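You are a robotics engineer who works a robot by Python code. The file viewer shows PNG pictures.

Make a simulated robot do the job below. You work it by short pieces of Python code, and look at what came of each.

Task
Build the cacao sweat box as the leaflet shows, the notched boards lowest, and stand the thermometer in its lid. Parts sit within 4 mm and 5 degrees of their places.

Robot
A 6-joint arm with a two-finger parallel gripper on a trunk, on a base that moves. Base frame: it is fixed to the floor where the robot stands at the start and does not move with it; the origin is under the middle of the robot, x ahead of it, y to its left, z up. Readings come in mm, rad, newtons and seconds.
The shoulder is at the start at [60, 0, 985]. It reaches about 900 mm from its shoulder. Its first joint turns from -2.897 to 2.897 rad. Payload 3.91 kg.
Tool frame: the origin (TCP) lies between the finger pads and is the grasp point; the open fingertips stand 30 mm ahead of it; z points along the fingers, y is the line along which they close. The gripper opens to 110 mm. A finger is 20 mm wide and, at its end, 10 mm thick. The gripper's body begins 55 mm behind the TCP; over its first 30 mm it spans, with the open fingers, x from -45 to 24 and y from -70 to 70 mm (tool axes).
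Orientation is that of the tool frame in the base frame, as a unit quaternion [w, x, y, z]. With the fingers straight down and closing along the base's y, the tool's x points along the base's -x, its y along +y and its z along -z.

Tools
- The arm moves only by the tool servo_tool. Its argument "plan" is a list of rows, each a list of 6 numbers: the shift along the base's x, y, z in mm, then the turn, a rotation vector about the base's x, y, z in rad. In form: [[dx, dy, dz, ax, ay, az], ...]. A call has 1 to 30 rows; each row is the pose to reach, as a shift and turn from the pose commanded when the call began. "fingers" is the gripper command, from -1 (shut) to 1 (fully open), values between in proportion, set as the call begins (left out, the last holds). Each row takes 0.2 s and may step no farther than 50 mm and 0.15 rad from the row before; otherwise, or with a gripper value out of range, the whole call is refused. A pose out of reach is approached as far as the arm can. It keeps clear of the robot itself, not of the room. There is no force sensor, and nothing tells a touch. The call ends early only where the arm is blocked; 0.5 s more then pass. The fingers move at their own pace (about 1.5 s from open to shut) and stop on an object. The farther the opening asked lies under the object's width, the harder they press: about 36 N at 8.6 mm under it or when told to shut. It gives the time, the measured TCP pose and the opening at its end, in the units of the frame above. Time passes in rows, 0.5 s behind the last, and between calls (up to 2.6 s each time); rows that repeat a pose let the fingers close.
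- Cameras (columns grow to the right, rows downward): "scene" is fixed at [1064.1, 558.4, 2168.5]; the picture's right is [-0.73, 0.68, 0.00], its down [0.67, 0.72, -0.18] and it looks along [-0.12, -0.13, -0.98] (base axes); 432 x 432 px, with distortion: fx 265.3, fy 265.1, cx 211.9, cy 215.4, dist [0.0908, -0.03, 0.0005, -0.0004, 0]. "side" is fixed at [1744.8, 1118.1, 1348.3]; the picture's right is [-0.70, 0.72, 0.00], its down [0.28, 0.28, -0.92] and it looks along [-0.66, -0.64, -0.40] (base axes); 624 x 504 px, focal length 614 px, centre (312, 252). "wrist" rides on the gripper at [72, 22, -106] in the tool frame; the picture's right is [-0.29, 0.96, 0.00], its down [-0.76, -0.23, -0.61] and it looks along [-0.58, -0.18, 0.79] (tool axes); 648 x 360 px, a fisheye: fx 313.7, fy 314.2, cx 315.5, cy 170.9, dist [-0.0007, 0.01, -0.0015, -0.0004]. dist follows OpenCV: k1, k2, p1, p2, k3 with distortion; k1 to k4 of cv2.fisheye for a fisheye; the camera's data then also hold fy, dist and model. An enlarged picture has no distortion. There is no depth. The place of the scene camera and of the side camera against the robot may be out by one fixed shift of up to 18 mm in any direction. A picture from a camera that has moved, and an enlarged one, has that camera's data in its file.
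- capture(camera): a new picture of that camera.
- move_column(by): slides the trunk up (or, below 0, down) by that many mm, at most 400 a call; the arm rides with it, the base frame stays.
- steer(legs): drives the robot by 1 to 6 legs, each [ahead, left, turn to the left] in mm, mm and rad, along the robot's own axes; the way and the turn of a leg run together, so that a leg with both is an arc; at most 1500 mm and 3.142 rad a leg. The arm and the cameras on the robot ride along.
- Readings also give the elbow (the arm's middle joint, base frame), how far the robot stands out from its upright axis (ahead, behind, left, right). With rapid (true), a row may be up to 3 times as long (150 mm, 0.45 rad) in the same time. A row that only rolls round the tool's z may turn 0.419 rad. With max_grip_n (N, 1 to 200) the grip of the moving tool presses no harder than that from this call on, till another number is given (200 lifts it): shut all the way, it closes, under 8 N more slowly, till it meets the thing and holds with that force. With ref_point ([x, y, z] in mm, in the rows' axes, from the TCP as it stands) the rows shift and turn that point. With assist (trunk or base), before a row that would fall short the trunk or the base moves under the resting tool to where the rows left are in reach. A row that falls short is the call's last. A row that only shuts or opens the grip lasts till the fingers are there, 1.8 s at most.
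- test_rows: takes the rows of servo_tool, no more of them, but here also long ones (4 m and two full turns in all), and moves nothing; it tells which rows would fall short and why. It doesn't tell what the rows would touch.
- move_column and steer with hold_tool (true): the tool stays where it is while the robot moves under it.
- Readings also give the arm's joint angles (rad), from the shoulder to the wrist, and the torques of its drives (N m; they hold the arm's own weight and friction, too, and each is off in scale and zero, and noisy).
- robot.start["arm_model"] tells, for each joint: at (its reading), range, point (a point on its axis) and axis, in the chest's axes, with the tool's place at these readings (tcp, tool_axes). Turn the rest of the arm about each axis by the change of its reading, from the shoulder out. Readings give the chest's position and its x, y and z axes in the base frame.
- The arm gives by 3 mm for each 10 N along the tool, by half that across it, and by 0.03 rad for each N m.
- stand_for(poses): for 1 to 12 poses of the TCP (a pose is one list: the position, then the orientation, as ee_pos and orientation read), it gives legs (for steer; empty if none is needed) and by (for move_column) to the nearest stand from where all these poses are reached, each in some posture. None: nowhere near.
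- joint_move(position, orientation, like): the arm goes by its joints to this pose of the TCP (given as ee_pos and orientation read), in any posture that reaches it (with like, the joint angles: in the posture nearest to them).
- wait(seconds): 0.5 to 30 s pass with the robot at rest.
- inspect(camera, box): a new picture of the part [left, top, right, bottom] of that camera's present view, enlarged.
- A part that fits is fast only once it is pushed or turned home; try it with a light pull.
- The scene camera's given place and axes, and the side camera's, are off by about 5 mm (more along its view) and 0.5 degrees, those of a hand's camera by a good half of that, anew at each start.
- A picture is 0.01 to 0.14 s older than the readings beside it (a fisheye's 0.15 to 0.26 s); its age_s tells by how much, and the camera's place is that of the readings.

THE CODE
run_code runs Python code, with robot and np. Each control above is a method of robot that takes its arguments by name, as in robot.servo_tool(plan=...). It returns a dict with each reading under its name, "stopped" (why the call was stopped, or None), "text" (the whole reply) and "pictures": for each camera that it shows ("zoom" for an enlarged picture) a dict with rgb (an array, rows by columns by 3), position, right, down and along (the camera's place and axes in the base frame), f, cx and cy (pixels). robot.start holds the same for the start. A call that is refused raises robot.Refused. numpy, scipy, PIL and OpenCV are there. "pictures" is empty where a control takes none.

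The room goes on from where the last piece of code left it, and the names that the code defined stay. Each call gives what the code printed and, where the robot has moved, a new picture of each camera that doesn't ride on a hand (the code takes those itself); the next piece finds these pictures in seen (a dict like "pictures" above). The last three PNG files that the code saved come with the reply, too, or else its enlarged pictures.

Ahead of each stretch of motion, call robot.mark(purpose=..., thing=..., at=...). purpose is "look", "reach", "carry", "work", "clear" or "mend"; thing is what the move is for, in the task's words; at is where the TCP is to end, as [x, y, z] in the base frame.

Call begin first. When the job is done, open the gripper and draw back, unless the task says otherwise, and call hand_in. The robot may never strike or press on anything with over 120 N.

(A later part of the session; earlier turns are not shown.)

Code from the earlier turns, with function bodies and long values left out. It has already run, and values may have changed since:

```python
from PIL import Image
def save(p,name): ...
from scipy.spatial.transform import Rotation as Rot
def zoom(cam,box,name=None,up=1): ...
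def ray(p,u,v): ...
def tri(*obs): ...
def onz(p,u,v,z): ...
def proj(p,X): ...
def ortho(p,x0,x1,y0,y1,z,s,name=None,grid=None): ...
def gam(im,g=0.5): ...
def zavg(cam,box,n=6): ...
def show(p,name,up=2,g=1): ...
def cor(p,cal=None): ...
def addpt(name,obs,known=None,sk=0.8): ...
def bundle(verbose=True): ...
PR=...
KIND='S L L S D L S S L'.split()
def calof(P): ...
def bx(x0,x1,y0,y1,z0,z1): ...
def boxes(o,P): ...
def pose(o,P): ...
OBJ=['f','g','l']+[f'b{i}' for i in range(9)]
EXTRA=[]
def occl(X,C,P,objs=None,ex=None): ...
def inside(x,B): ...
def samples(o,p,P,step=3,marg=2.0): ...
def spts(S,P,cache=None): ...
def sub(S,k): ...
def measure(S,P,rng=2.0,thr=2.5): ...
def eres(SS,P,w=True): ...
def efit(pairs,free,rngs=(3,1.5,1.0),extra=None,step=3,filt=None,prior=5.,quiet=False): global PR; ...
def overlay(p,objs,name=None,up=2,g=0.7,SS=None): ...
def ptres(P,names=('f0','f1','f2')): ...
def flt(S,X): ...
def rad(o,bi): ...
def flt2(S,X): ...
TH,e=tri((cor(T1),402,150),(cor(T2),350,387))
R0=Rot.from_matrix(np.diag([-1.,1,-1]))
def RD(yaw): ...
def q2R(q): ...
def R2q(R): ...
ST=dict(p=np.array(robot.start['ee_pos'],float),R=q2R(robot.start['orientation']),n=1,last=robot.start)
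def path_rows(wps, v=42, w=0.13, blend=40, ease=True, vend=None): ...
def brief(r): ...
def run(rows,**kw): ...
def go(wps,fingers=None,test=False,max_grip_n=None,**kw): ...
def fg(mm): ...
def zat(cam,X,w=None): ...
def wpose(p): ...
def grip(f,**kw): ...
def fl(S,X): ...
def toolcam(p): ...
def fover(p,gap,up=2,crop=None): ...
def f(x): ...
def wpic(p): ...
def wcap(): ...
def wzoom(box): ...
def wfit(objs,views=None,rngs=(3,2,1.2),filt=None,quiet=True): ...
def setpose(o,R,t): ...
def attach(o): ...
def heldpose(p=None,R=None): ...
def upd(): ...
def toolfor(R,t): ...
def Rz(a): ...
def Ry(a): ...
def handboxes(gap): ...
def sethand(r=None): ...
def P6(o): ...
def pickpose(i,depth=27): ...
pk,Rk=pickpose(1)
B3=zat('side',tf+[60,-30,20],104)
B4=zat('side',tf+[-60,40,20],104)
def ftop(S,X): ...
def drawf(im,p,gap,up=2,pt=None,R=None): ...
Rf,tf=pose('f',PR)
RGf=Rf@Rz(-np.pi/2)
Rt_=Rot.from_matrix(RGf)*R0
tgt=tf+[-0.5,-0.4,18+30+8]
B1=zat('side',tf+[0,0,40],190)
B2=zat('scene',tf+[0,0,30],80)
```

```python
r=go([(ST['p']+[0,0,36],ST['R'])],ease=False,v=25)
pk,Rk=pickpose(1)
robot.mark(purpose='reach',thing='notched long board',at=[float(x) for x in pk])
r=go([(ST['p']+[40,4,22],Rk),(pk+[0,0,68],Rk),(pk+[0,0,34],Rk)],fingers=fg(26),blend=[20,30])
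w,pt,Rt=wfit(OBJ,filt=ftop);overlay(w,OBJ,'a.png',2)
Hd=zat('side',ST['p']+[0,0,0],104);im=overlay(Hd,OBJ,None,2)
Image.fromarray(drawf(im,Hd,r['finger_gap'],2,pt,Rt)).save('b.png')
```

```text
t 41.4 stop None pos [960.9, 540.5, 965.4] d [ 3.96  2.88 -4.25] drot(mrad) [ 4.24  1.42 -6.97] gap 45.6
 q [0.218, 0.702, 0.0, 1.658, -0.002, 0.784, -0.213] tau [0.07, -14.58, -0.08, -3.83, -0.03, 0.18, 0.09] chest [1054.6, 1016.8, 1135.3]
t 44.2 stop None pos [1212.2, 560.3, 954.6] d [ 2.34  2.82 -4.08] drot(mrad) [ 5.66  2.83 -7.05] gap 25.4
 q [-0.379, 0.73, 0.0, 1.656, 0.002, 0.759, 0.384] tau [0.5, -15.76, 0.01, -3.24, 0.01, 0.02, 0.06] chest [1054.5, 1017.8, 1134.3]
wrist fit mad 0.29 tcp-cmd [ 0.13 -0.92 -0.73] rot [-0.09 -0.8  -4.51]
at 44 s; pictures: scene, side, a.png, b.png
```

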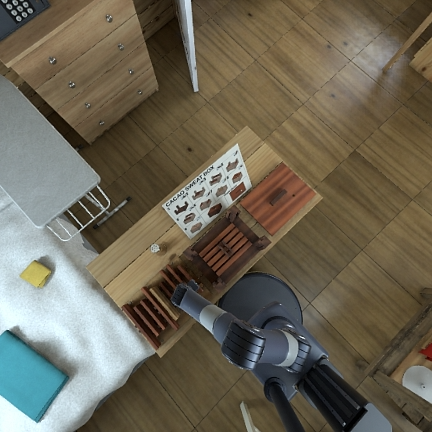

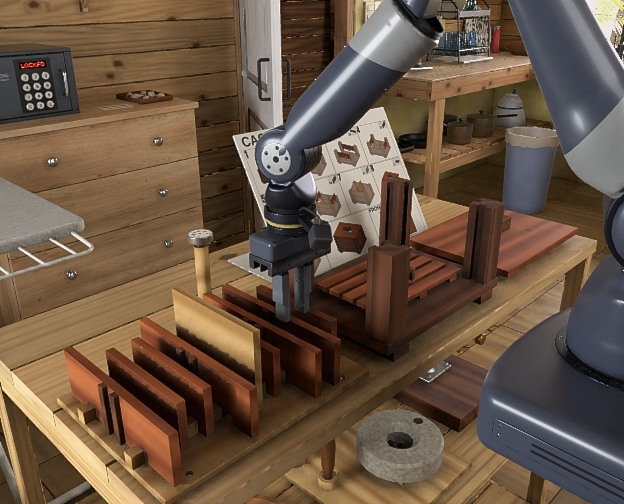

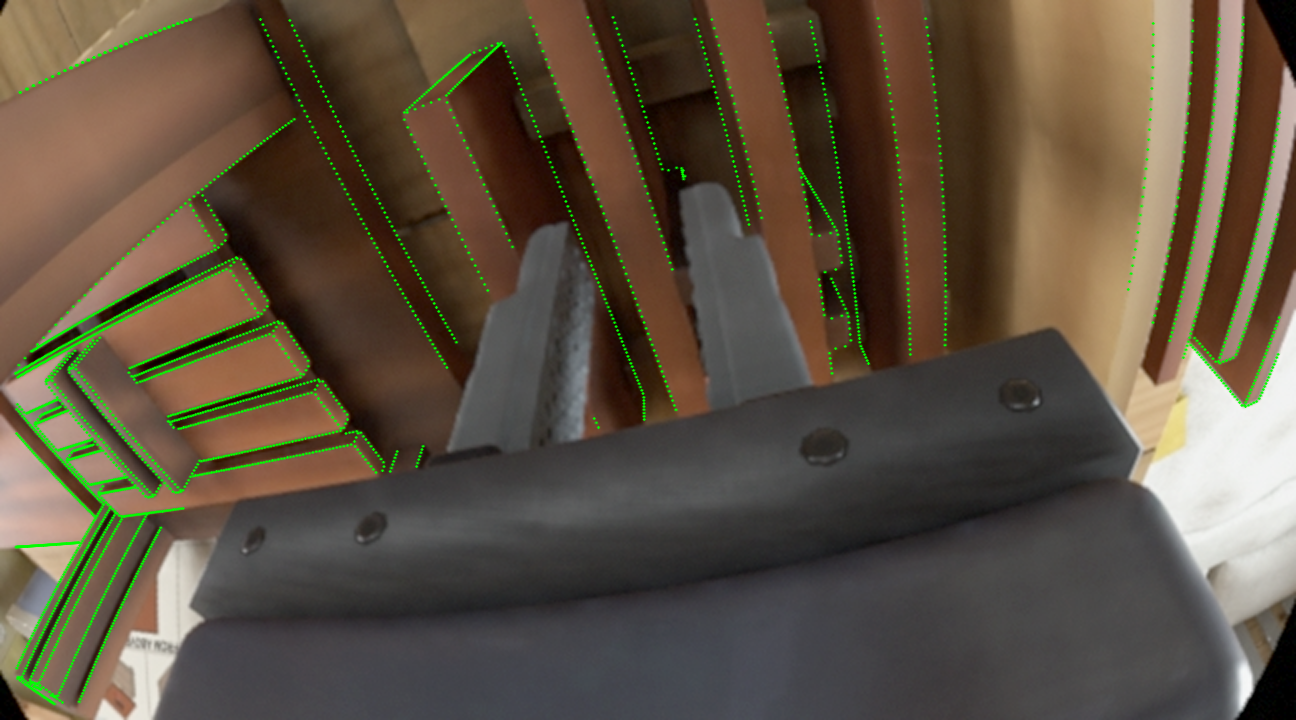

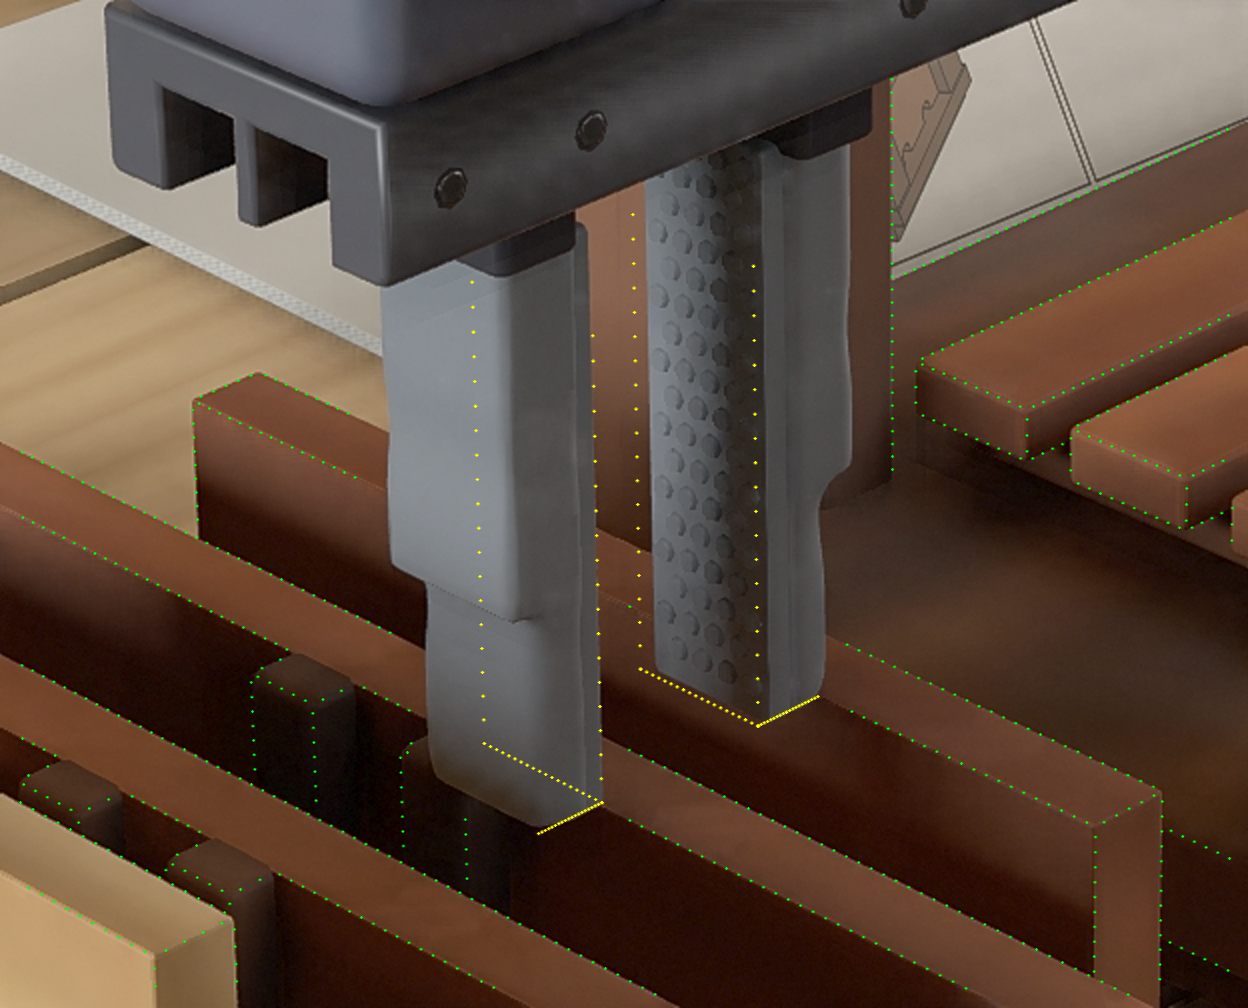

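```python
def edgepts(B,step=6):
    pts=[]
    for b in B:
        for ax in range(3):
            a1,a2=[a for a in range(3) if a!=ax];ts=np.linspace(b[ax],b[3+ax],max(2,int((b[3+ax]-b[ax])/step)))
            for s1 in(0,3):
                for s2 in(0,3):
                    x=np.zeros((len(ts),3));x[:,ax]=ts;x[:,a1]=b[a1+s1];x[:,a2]=b[a2+s2];pts.append(x)
    return np.vstack(pts)
def dist(X,R,t,B):
    x=(X-t)@R;d=np.maximum(B[None,:,:3]-x[:,None],x[:,None]-B[None,:,3:])
    return (np.linalg.norm(np.maximum(d,0),axis=2)+np.minimum(d.max(2),0)).min()
THB=[True]
def check(rows,held=None,gap=None,skip=()):
    gap=ST['last']['finger_gap'] if gap is None else gap;g=gap/2
    HB=np.array([bx(-24,24,-70,70,-55,-112),bx(-47,-20,-20,20,-55,-100),bx(-45,45,-45,45,-105,-245),bx(55,100,5,45,-100,-145)]+[bx(-12,12,s*g,s*(g+14.5),0,-45) for s in(-1,1)]+[bx(-14,14,s*g,s*(g+17),-45,-56) for s in(-1,1)]+[bx(-10,10,s*g,s*(g+10),0,30) for s in(-1,1)])
    hp=edgepts(HB);obs={o:(*pose(o,PR),boxes(o,PR)) for o in OBJ if o!=held and o not in skip};obs['leaf']=EXTRA[0]
    if THB[0]: obs['th']=(np.eye(3),TH,np.array([bx(-21,21,-21,21,0,-140)]))
    op=edgepts(boxes(held,PR)) if held else None
    rr=np.vstack([np.zeros(6),rows]);out=[]
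    for k in range(len(rows)):
        m1=(1e9,'');m2=(1e9,'')
        for a in(.33,.67,1):
            rw=rr[k]*(1-a)+rr[k+1]*a;p=ST['p']+rw[:3];R=Rot.from_rotvec(rw[3:])*ST['R'];X=R.apply(hp)+p
            if held: Rh,th=heldpose(p,R);Y=op@Rh.T+th
            for o,(Ro,to,B) in obs.items():
                m1=min(m1,(dist(X,Ro,to,B),o))
                if held: m2=min(m2,(dist(Y,Ro,to,B),o))
        out.append('%d:z%.0f h%.0f%s'%(k,p[2],*m1)+(' o%.0f%s'%m2 if held else ''))
    print(' | '.join(out))
def slotpose(kind,side,z):
    Rf,tf=pose('f',PR)
    if kind=='L': return Rf@Rz(np.pi if side<0 else 0),Rf@[0,side*(PR['FB']-PR['PW']/2),z]+tf
    if kind=='S': return Rf@Rz(np.pi/2),Rf@[side*(PR['FA']-PR['PW']/2),0,z]+tf
    return Rf@Rz(np.pi/2),Rf@[0,0,z]+tf
r=go([(pk+[-.1,.6,.5],Rk)],v=20)
r=grip(-1);attach('b1')
def carryplan(i,side,hov=6):
    o=f'b{i}';Rb,tb=heldpose();Rs,ts=slotpose(KIND[i],side,PR['PH']+hov);zt=PR['fz']+PR['PH']+38
    a=tb.copy();a[2]=zt+8;b=ts.copy();b[2]=zt
    return [toolfor(Rb,a),toolfor(Rs,b),toolfor(Rs,ts)],dict(blend=[55,24],v=42,w=0.135)
wp,kw=carryplan(1,-1);rows=go(wp,test=True,**kw);check(rows,'b1')
w=wcap();overlay(w,['b1'],'a.png',2);
```

```text
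t 45.2 stop None pos [1213.0, 560.2, 921.7] d [ 3.24  2.12 -3.48] drot(mrad) [ 5.66  2.83 -7.05] gap 25.4
 q [-0.382, 0.805, 0.0, 1.663, 0.002, 0.679, 0.386] tau [0.83, -15.91, 0.06, -3.26, -0.01, 0.0, 0.06] chest [1054.5, 1017.7, 1134.3]
t 45.7 stop None pos [1213.3, 560.1, 922.0] d [ 3.54  2.02 -3.18] drot(mrad) [ 4.24  1.42 -7.05] gap 11.6
 q [-0.382, 0.803, 0.0, 1.662, 0.002, 0.681, 0.384] tau [0.85, -15.81, -0.02, -3.12, 0.02, 0.29, 0.06] chest [1054.6, 1017.7, 1134.3]
19 every row is in reach
0:z941 h14b0 o18b2 | 1:z972 h15b0 o18b2 | 2:z1013 h37b0 o18b2 | 3:z1054 h76f o37b2 | 4:z1095 h94f o64th | 5:z1130 h106f o79f | 6:z1135 h115f o56f | 7:z1134 h104f o44f | 8:z1133 h96f o44f | 9:z1133 h91f o44f | 10:z1132 h88f o42f | 11:z1131 h87f o42f | 12:z1131 h89f o41f | 13:z1130 h94f o40f | 14:z1129 h104f o40f | 15:z1129 h119f o39f | 16:z1127 h111f o38f | 17:z1109 h92f o19f | 18:z1096 h84f o6f
at 46 s; pictures: scene, side, a.png
```

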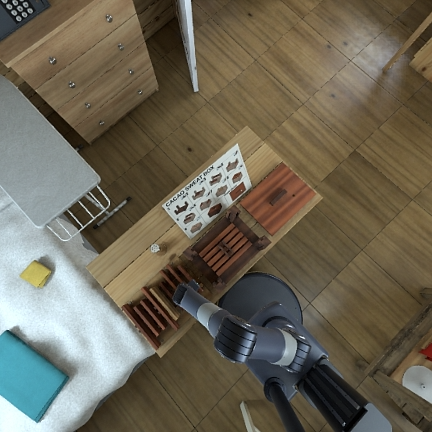

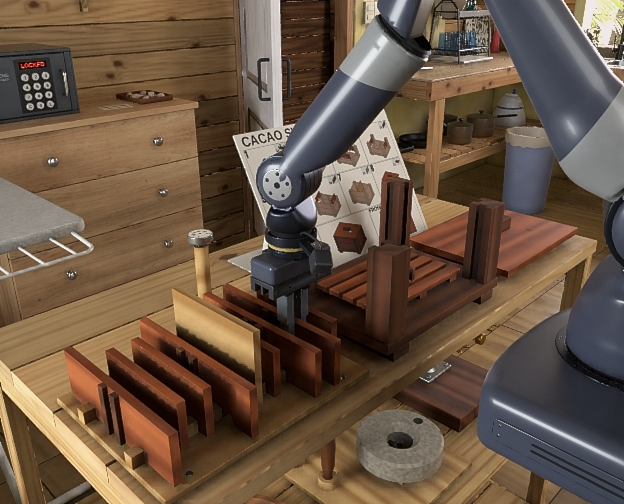

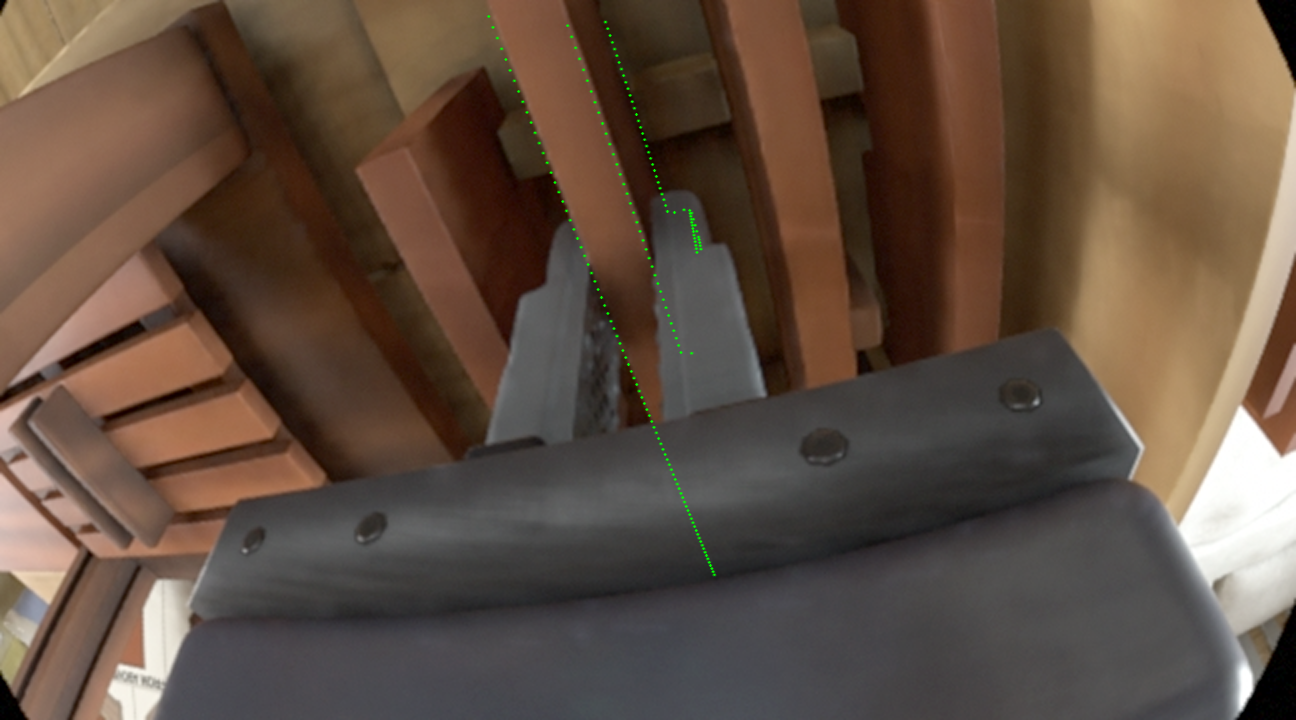

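```python
Rs,ts=slotpose('L',-1,0)
robot.mark(purpose='carry',thing='notched long board',at=[float(x) for x in toolfor(Rs,ts)[0]])
r=go(wp,**kw);upd()
def views(i):
    o=f'b{i}';R,t=pose(o,PR);L=boxes(o,PR)[0][3]
    V=[zat('side',t+R@[s*(L-12),0,22],104) for s in(-1,1)]+[zat('side',t+R@[0,0,35],125)]
    V+=[zat('scene',t+R@[s*(L-30),0,30],56) for s in(-1,1)]
    return V
def sheet(V,objs,name='a.png',name2='b.png'):
    Image.fromarray(np.hstack([overlay(p,objs,None,1.5) for p in V[:2]])).save(name)
    Image.fromarray(np.hstack([overlay(p,objs,None,2) for p in V[3:5]])).save(name2)
Vb=views(1);sheet(Vb,['f','b1'])
```

```text
t 50.5 stop None pos [926.2, 446.6, 1093.1] d [ 3.23  3.11 -2.77] drot(mrad) [-0.    4.   -5.31] gap 11.7
 q [0.243, 0.71, 0.0, 1.173, -0.003, 1.257, -1.808] tau [-0.17, -18.38, -0.18, -5.79, -0.06, 0.01, 0.14] chest [1053.6, 1016.1, 1134.4]
at 51 s; pictures: scene, side, a.png, b.png
```

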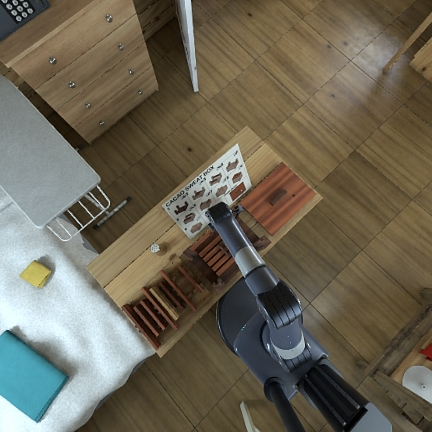

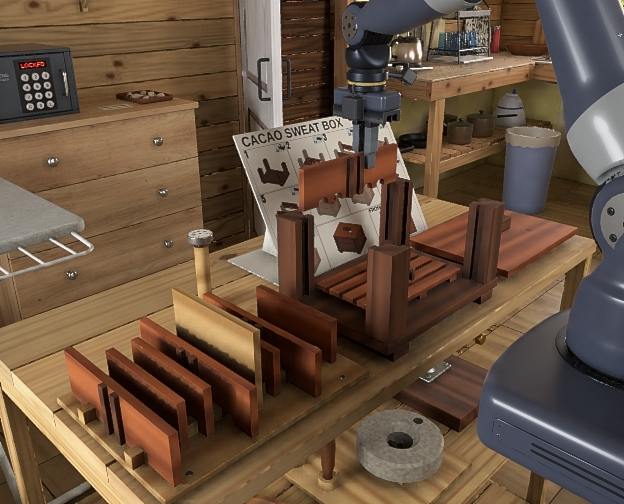

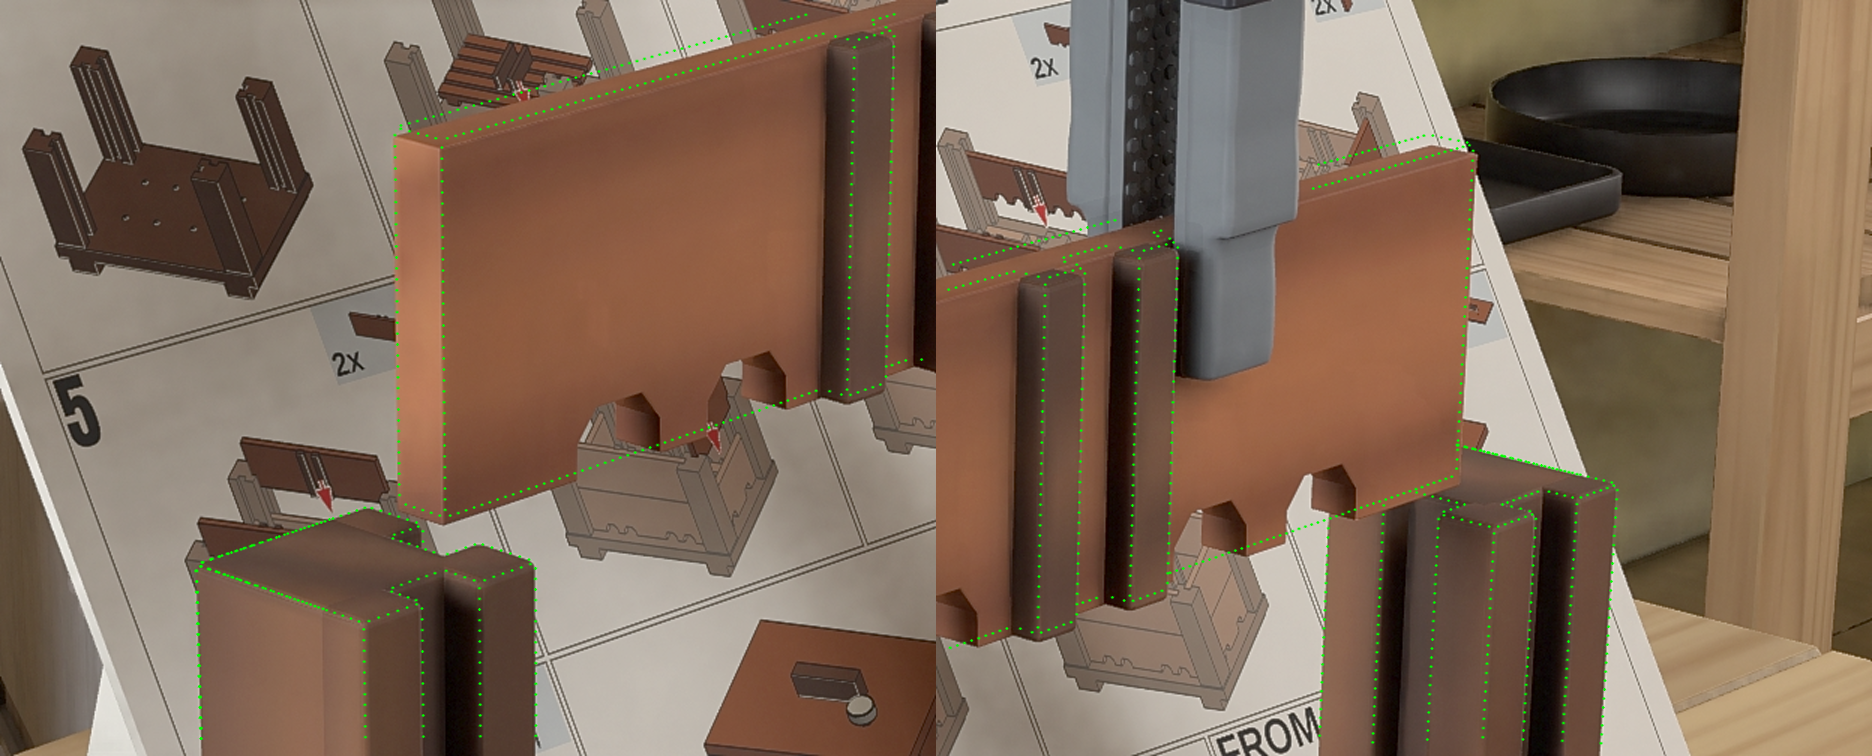

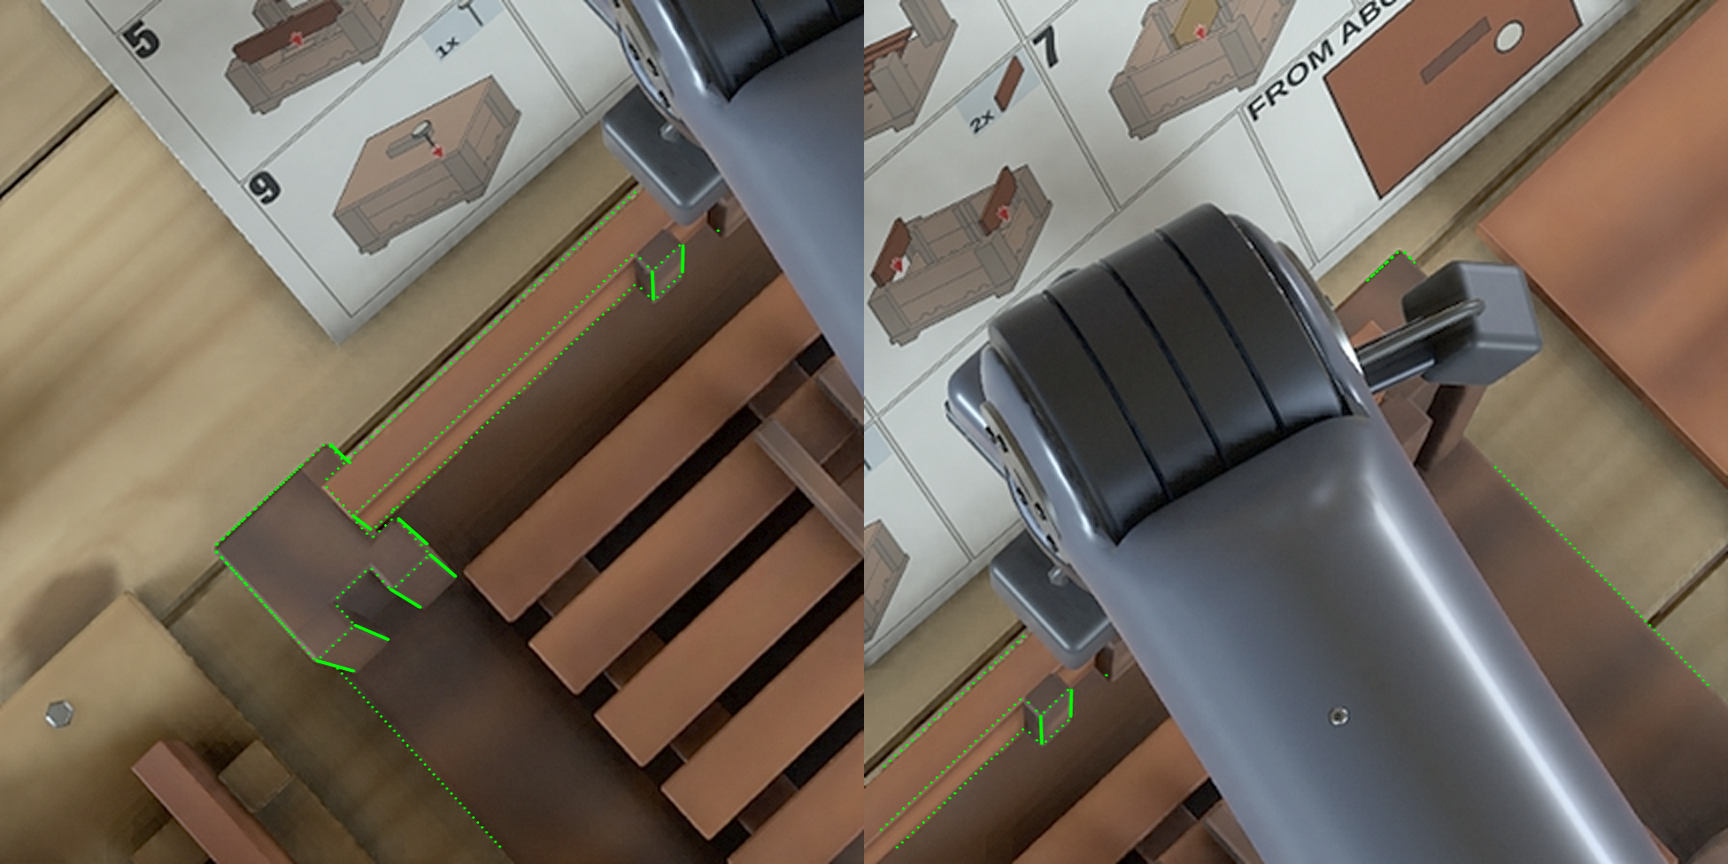

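```python
NOTCH={1,5,3,7}
def fb(S,X):
    o=S['o'];k=np.ones(len(X),bool)
    if o[0]=='b':
        R,t=pose(o,PR);x=(X-t)@R;i=int(o[1])
        if i in NOTCH: k&=~((x[:,2]<3)&(S['bi']==0)&(abs(x[:,0])>18)&(abs(x[:,0])<(90 if KIND[i]=='L' else 58)))
    return k
def report(i,side):
    o=f'b{i}';R,t=pose(o,PR);Rs,ts=slotpose(KIND[i],side,0);L=boxes(o,PR)[0][3]
    if (Rs.T@R)[0,0]<0: Rs=Rs@Rz(np.pi)
    print('ends (along, across, up):',[((R@[s*L,0,0]+t-ts)@Rs-[s*L,0,0]) for s in(-1,1)],'rot',Rot.from_matrix(Rs.T@R).as_rotvec()*1e3)
PR['b1z']-=1.3;PR.update(RW=10,RD=9)
SS=efit([(o,p) for p in Vb for o in('f','b1')],P6('b1')+['fx','fy','fyaw','fz','RW','RD','RG','BH','GW','GD','PH'],(2,1.2,0.8),filt=fb,step=2)
report(1,-1);sheet(Vb,['f','b1'])
```

```text
n 2770 mad 0.12
b1x=958.37(0.10) b1y=444.50(0.11) b1z=1021.42(0.08) b1yaw=-3144.87(0.48) b1rx=-0.25(1.67) b1ry=-1.31(0.45) fx=957.56(0.06) fy=538.05(0.05) fyaw=1.41(0.30) fz=876.81(0.74) RW=11.57(0.12) RD=6.73(0.08) RG=15.41(0.16) BH=69.30(0.08) GW=13.50(0.12) GD=8.58(0.27) PH=140.00(0.74)
ends (along, across, up): [array([ -0.68,  -0.27, 144.76]), array([ -0.68,  -1.39, 144.45])] rot [ 0.25  1.31 -4.69]
at 51 s; pictures: a.png, b.png
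```

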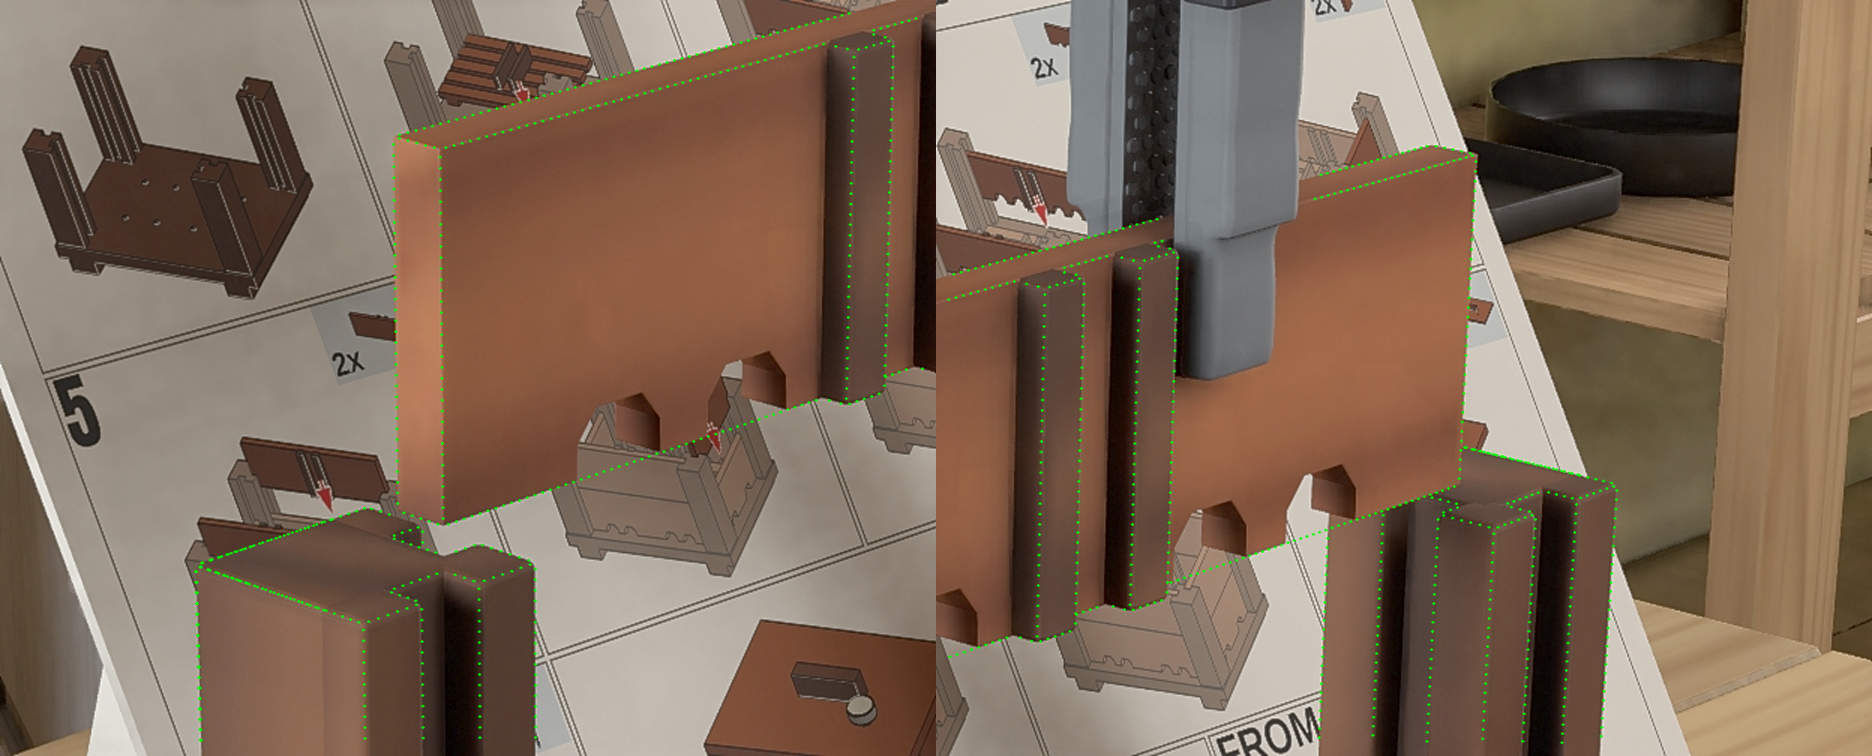

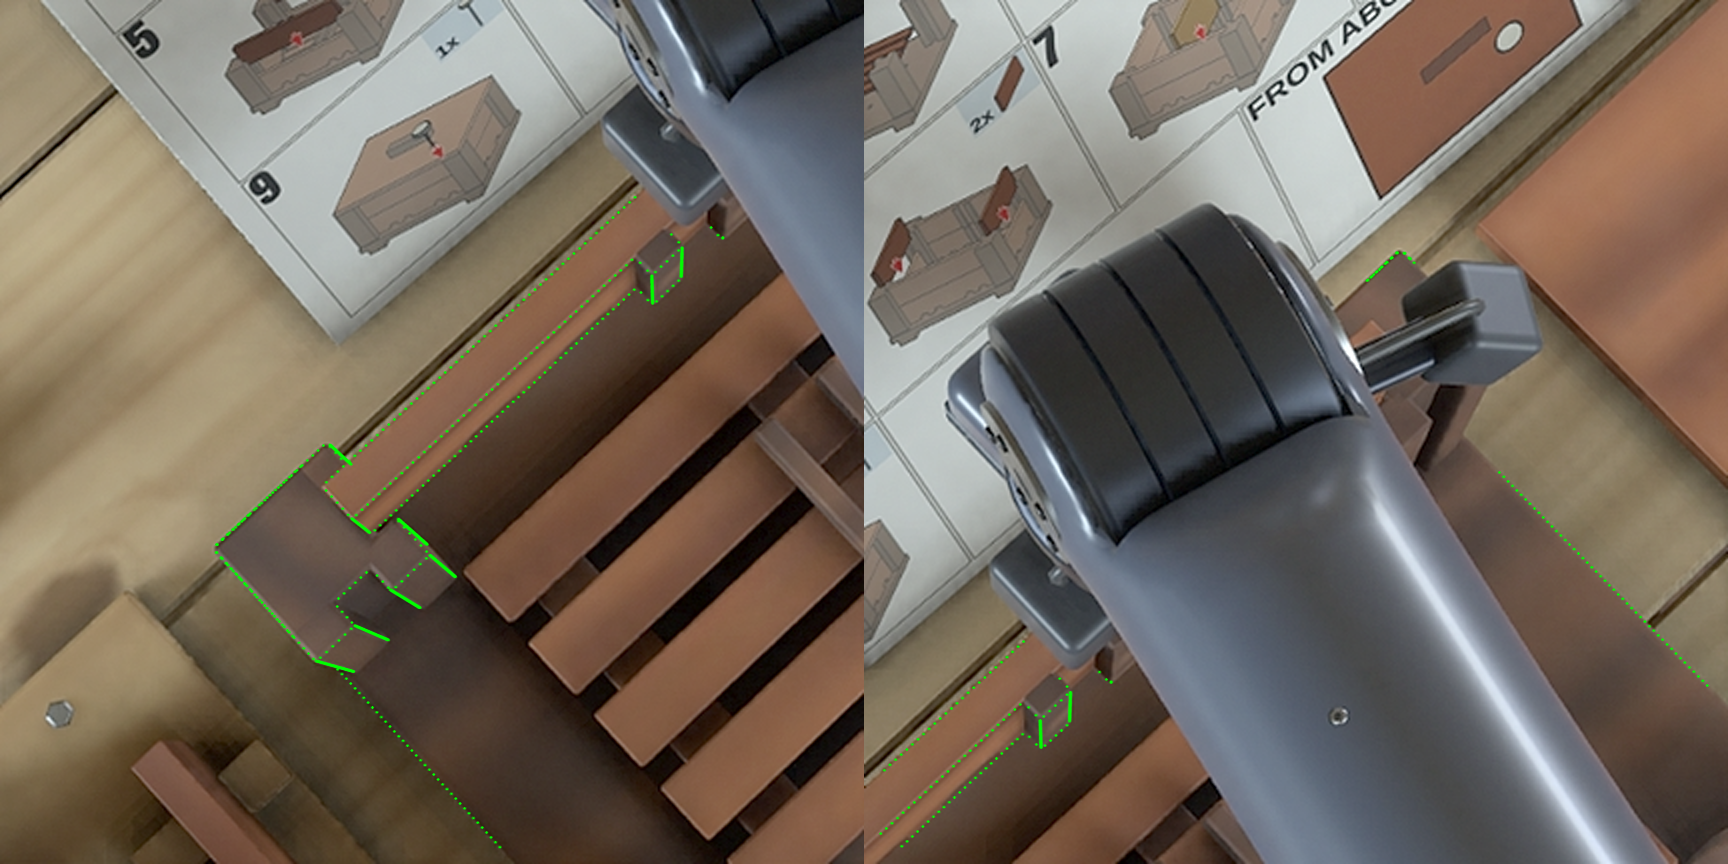

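```python
top=PR['fz']+PR['PH'];PR['fz']=877.65;PR['PH']=top-877.65;PR['GD']=8.8
def hfit(i,side,rngs=(1.5,.8),name=True,frame=False):
    o=f'b{i}';upd();Vb=views(i)
    SS=efit([(ob,p) for p in Vb for ob in ([o,'f'] if frame else [o])],P6(o)+(['fx','fy','fyaw'] if frame else []),rngs,filt=fb,step=2)
    pred=heldpose()[1];print('meas-pred',pose(o,PR)[1]-pred);report(i,side);attach(o)
    if name: sheet(Vb,['f',o])
    return Vb
def slotfor(i,side,z):
    Rs,ts=slotpose(KIND[i],side,z)
    if (Rs.T@heldpose()[0])[0,0]<0: Rs=Rs@Rz(np.pi)
    return toolfor(Rs,ts)
attach('b1')
r=go([slotfor(1,-1,PR['PH']+1.8)],v=10)
Vb=hfit(1,-1)
```

```text
t 51.3 stop None pos [924.4, 446.3, 1091.3] d [ 2.01  3.83 -1.81] drot(mrad) [ -0.26   2.69 -10.  ] gap 11.7
 q [0.244, 0.717, 0.0, 1.169, -0.003, 1.253, -1.81] tau [0.58, -17.9, -0.11, -6.14, 0.01, 0.14, 0.07] chest [1053.6, 1016.1, 1134.4]
n 1310 mad 0.09
b1x=958.14(0.09) b1y=443.96(0.10) b1z=1019.23(0.05) b1yaw=-3144.84(0.48) b1rx=-1.27(1.54) b1ry=-1.31(0.45)
meas-pred [0.45 0.29 0.62]
ends (along, across, up): [array([ -0.45,   0.27, 141.74]), array([ -0.45,  -0.85, 141.43])] rot [ 1.27  1.31 -4.66]
at 51 s; pictures: scene, side, a.png, b.png
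```

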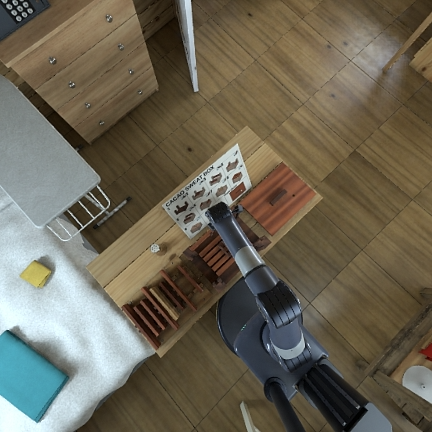

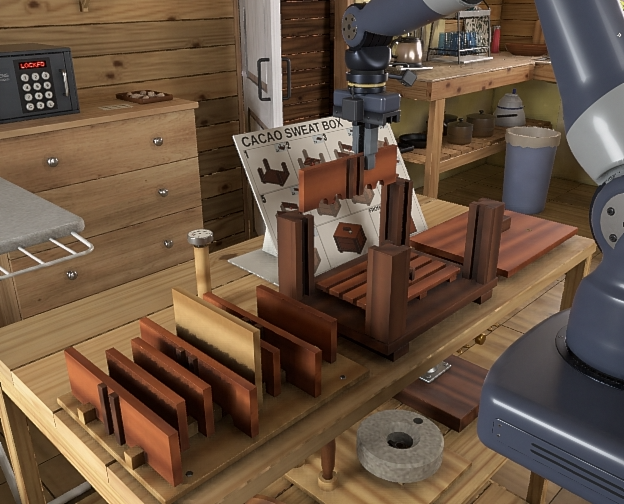

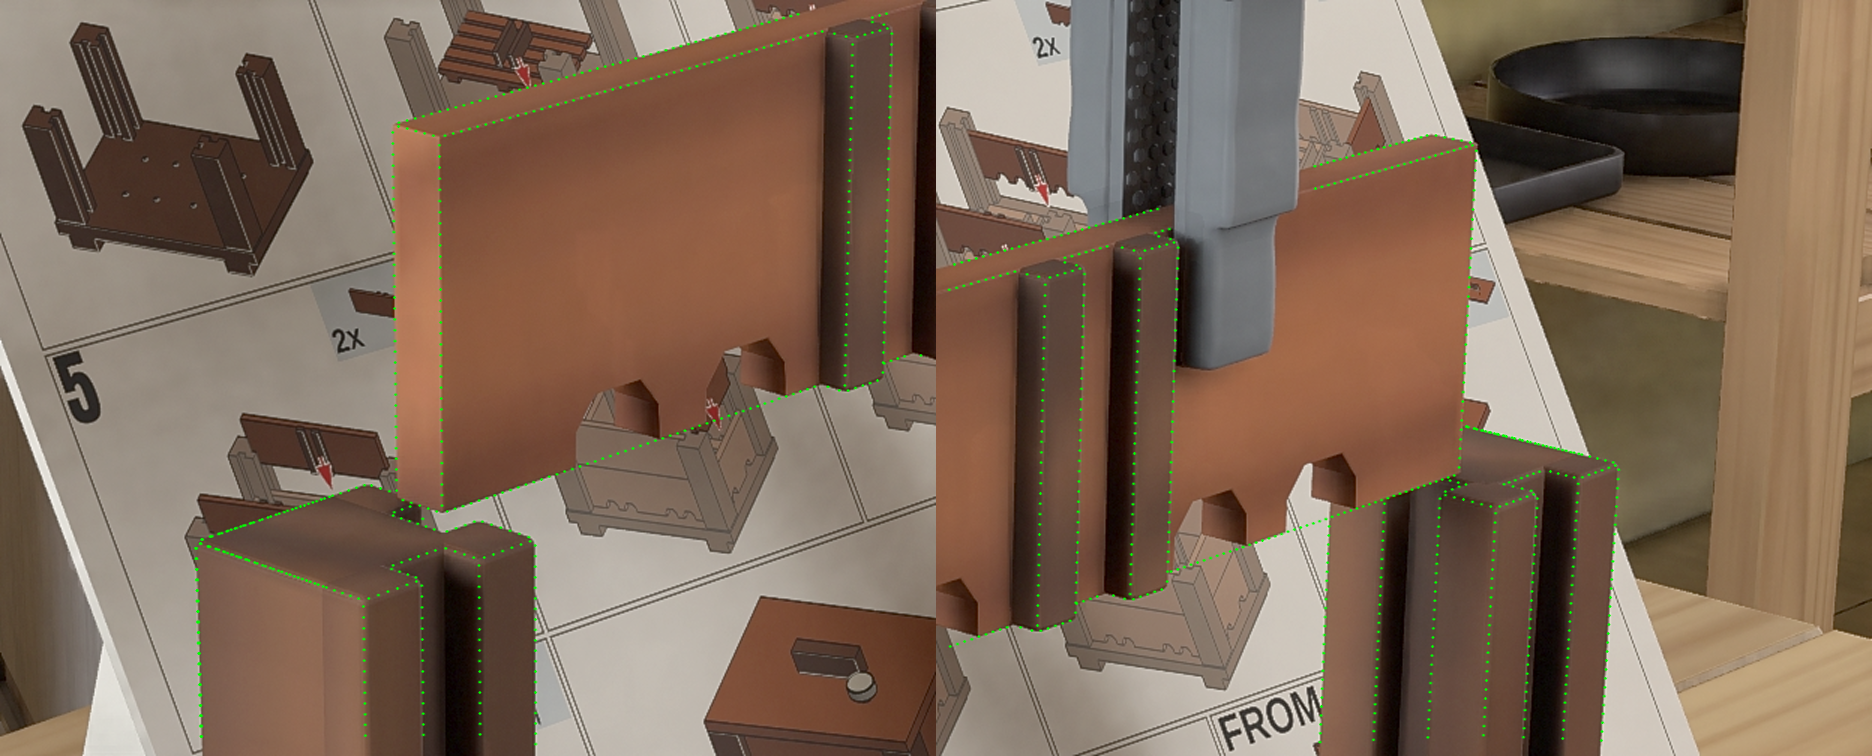

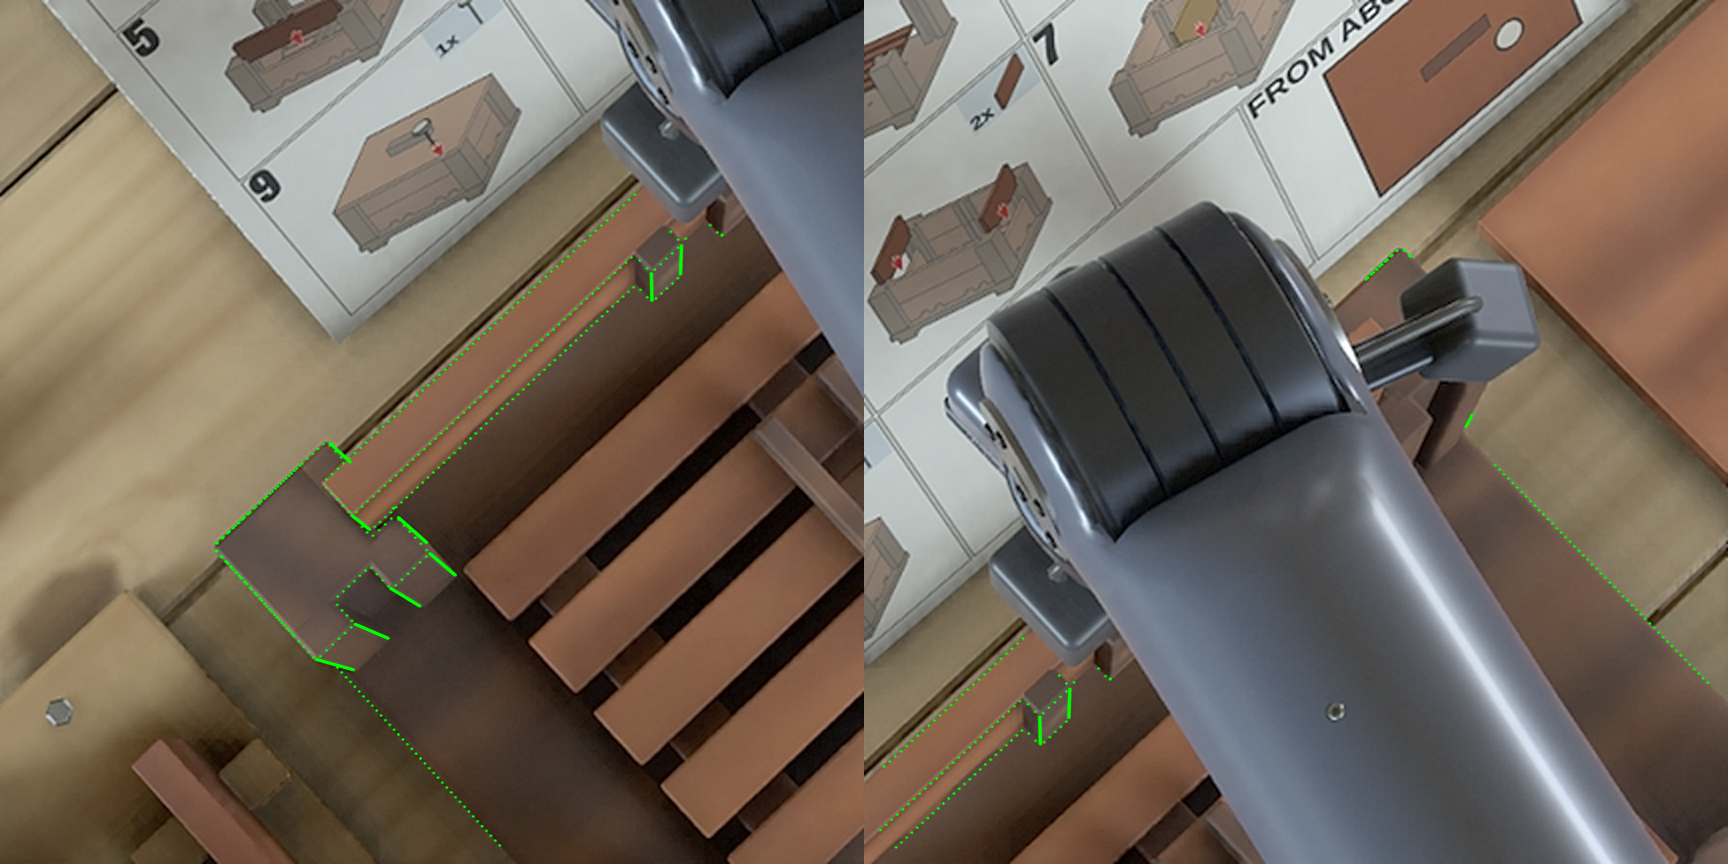

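```python
p1,R1=slotfor(1,-1,PR['PH']+1.5);p2,R2=slotfor(1,-1,PR['PH']-5)
rv=(R1*ST['R'].inv()).as_rotvec()
r=run([[*(p1-ST['p']),*rv],[*((p1+p2)/2-ST['p']),*rv],[*(p2-ST['p']),*rv]])
Vb=hfit(1,-1,(3,1.5,.8))
```

```text
t 52.2 stop None pos [925.6, 447.2, 1082.2] d [ 3.55  5.27 -3.53] drot(mrad) [ 0.45  3.39 -8.66] gap 11.7
 q [0.243, 0.726, 0.0, 1.18, -0.005, 1.236, -1.817] tau [0.54, -18.76, -0.15, -5.63, -0.01, -0.02, 0.09] chest [1053.6, 1016.1, 1134.4]
n 1333 mad 0.11
b1x=957.88(0.09) b1y=444.11(0.10) b1z=1011.40(0.04) b1yaw=-3136.77(0.48) b1rx=3.37(1.54) b1ry=0.28(0.49)
meas-pred [ 0.19  0.44 -0.42]
ends (along, across, up): [array([ -0.19,  -0.85, 133.72]), array([ -0.19,  -0.03, 133.78])] rot [-3.37 -0.27  3.41]
at 52 s; pictures: scene, side, a.png, b.png
```

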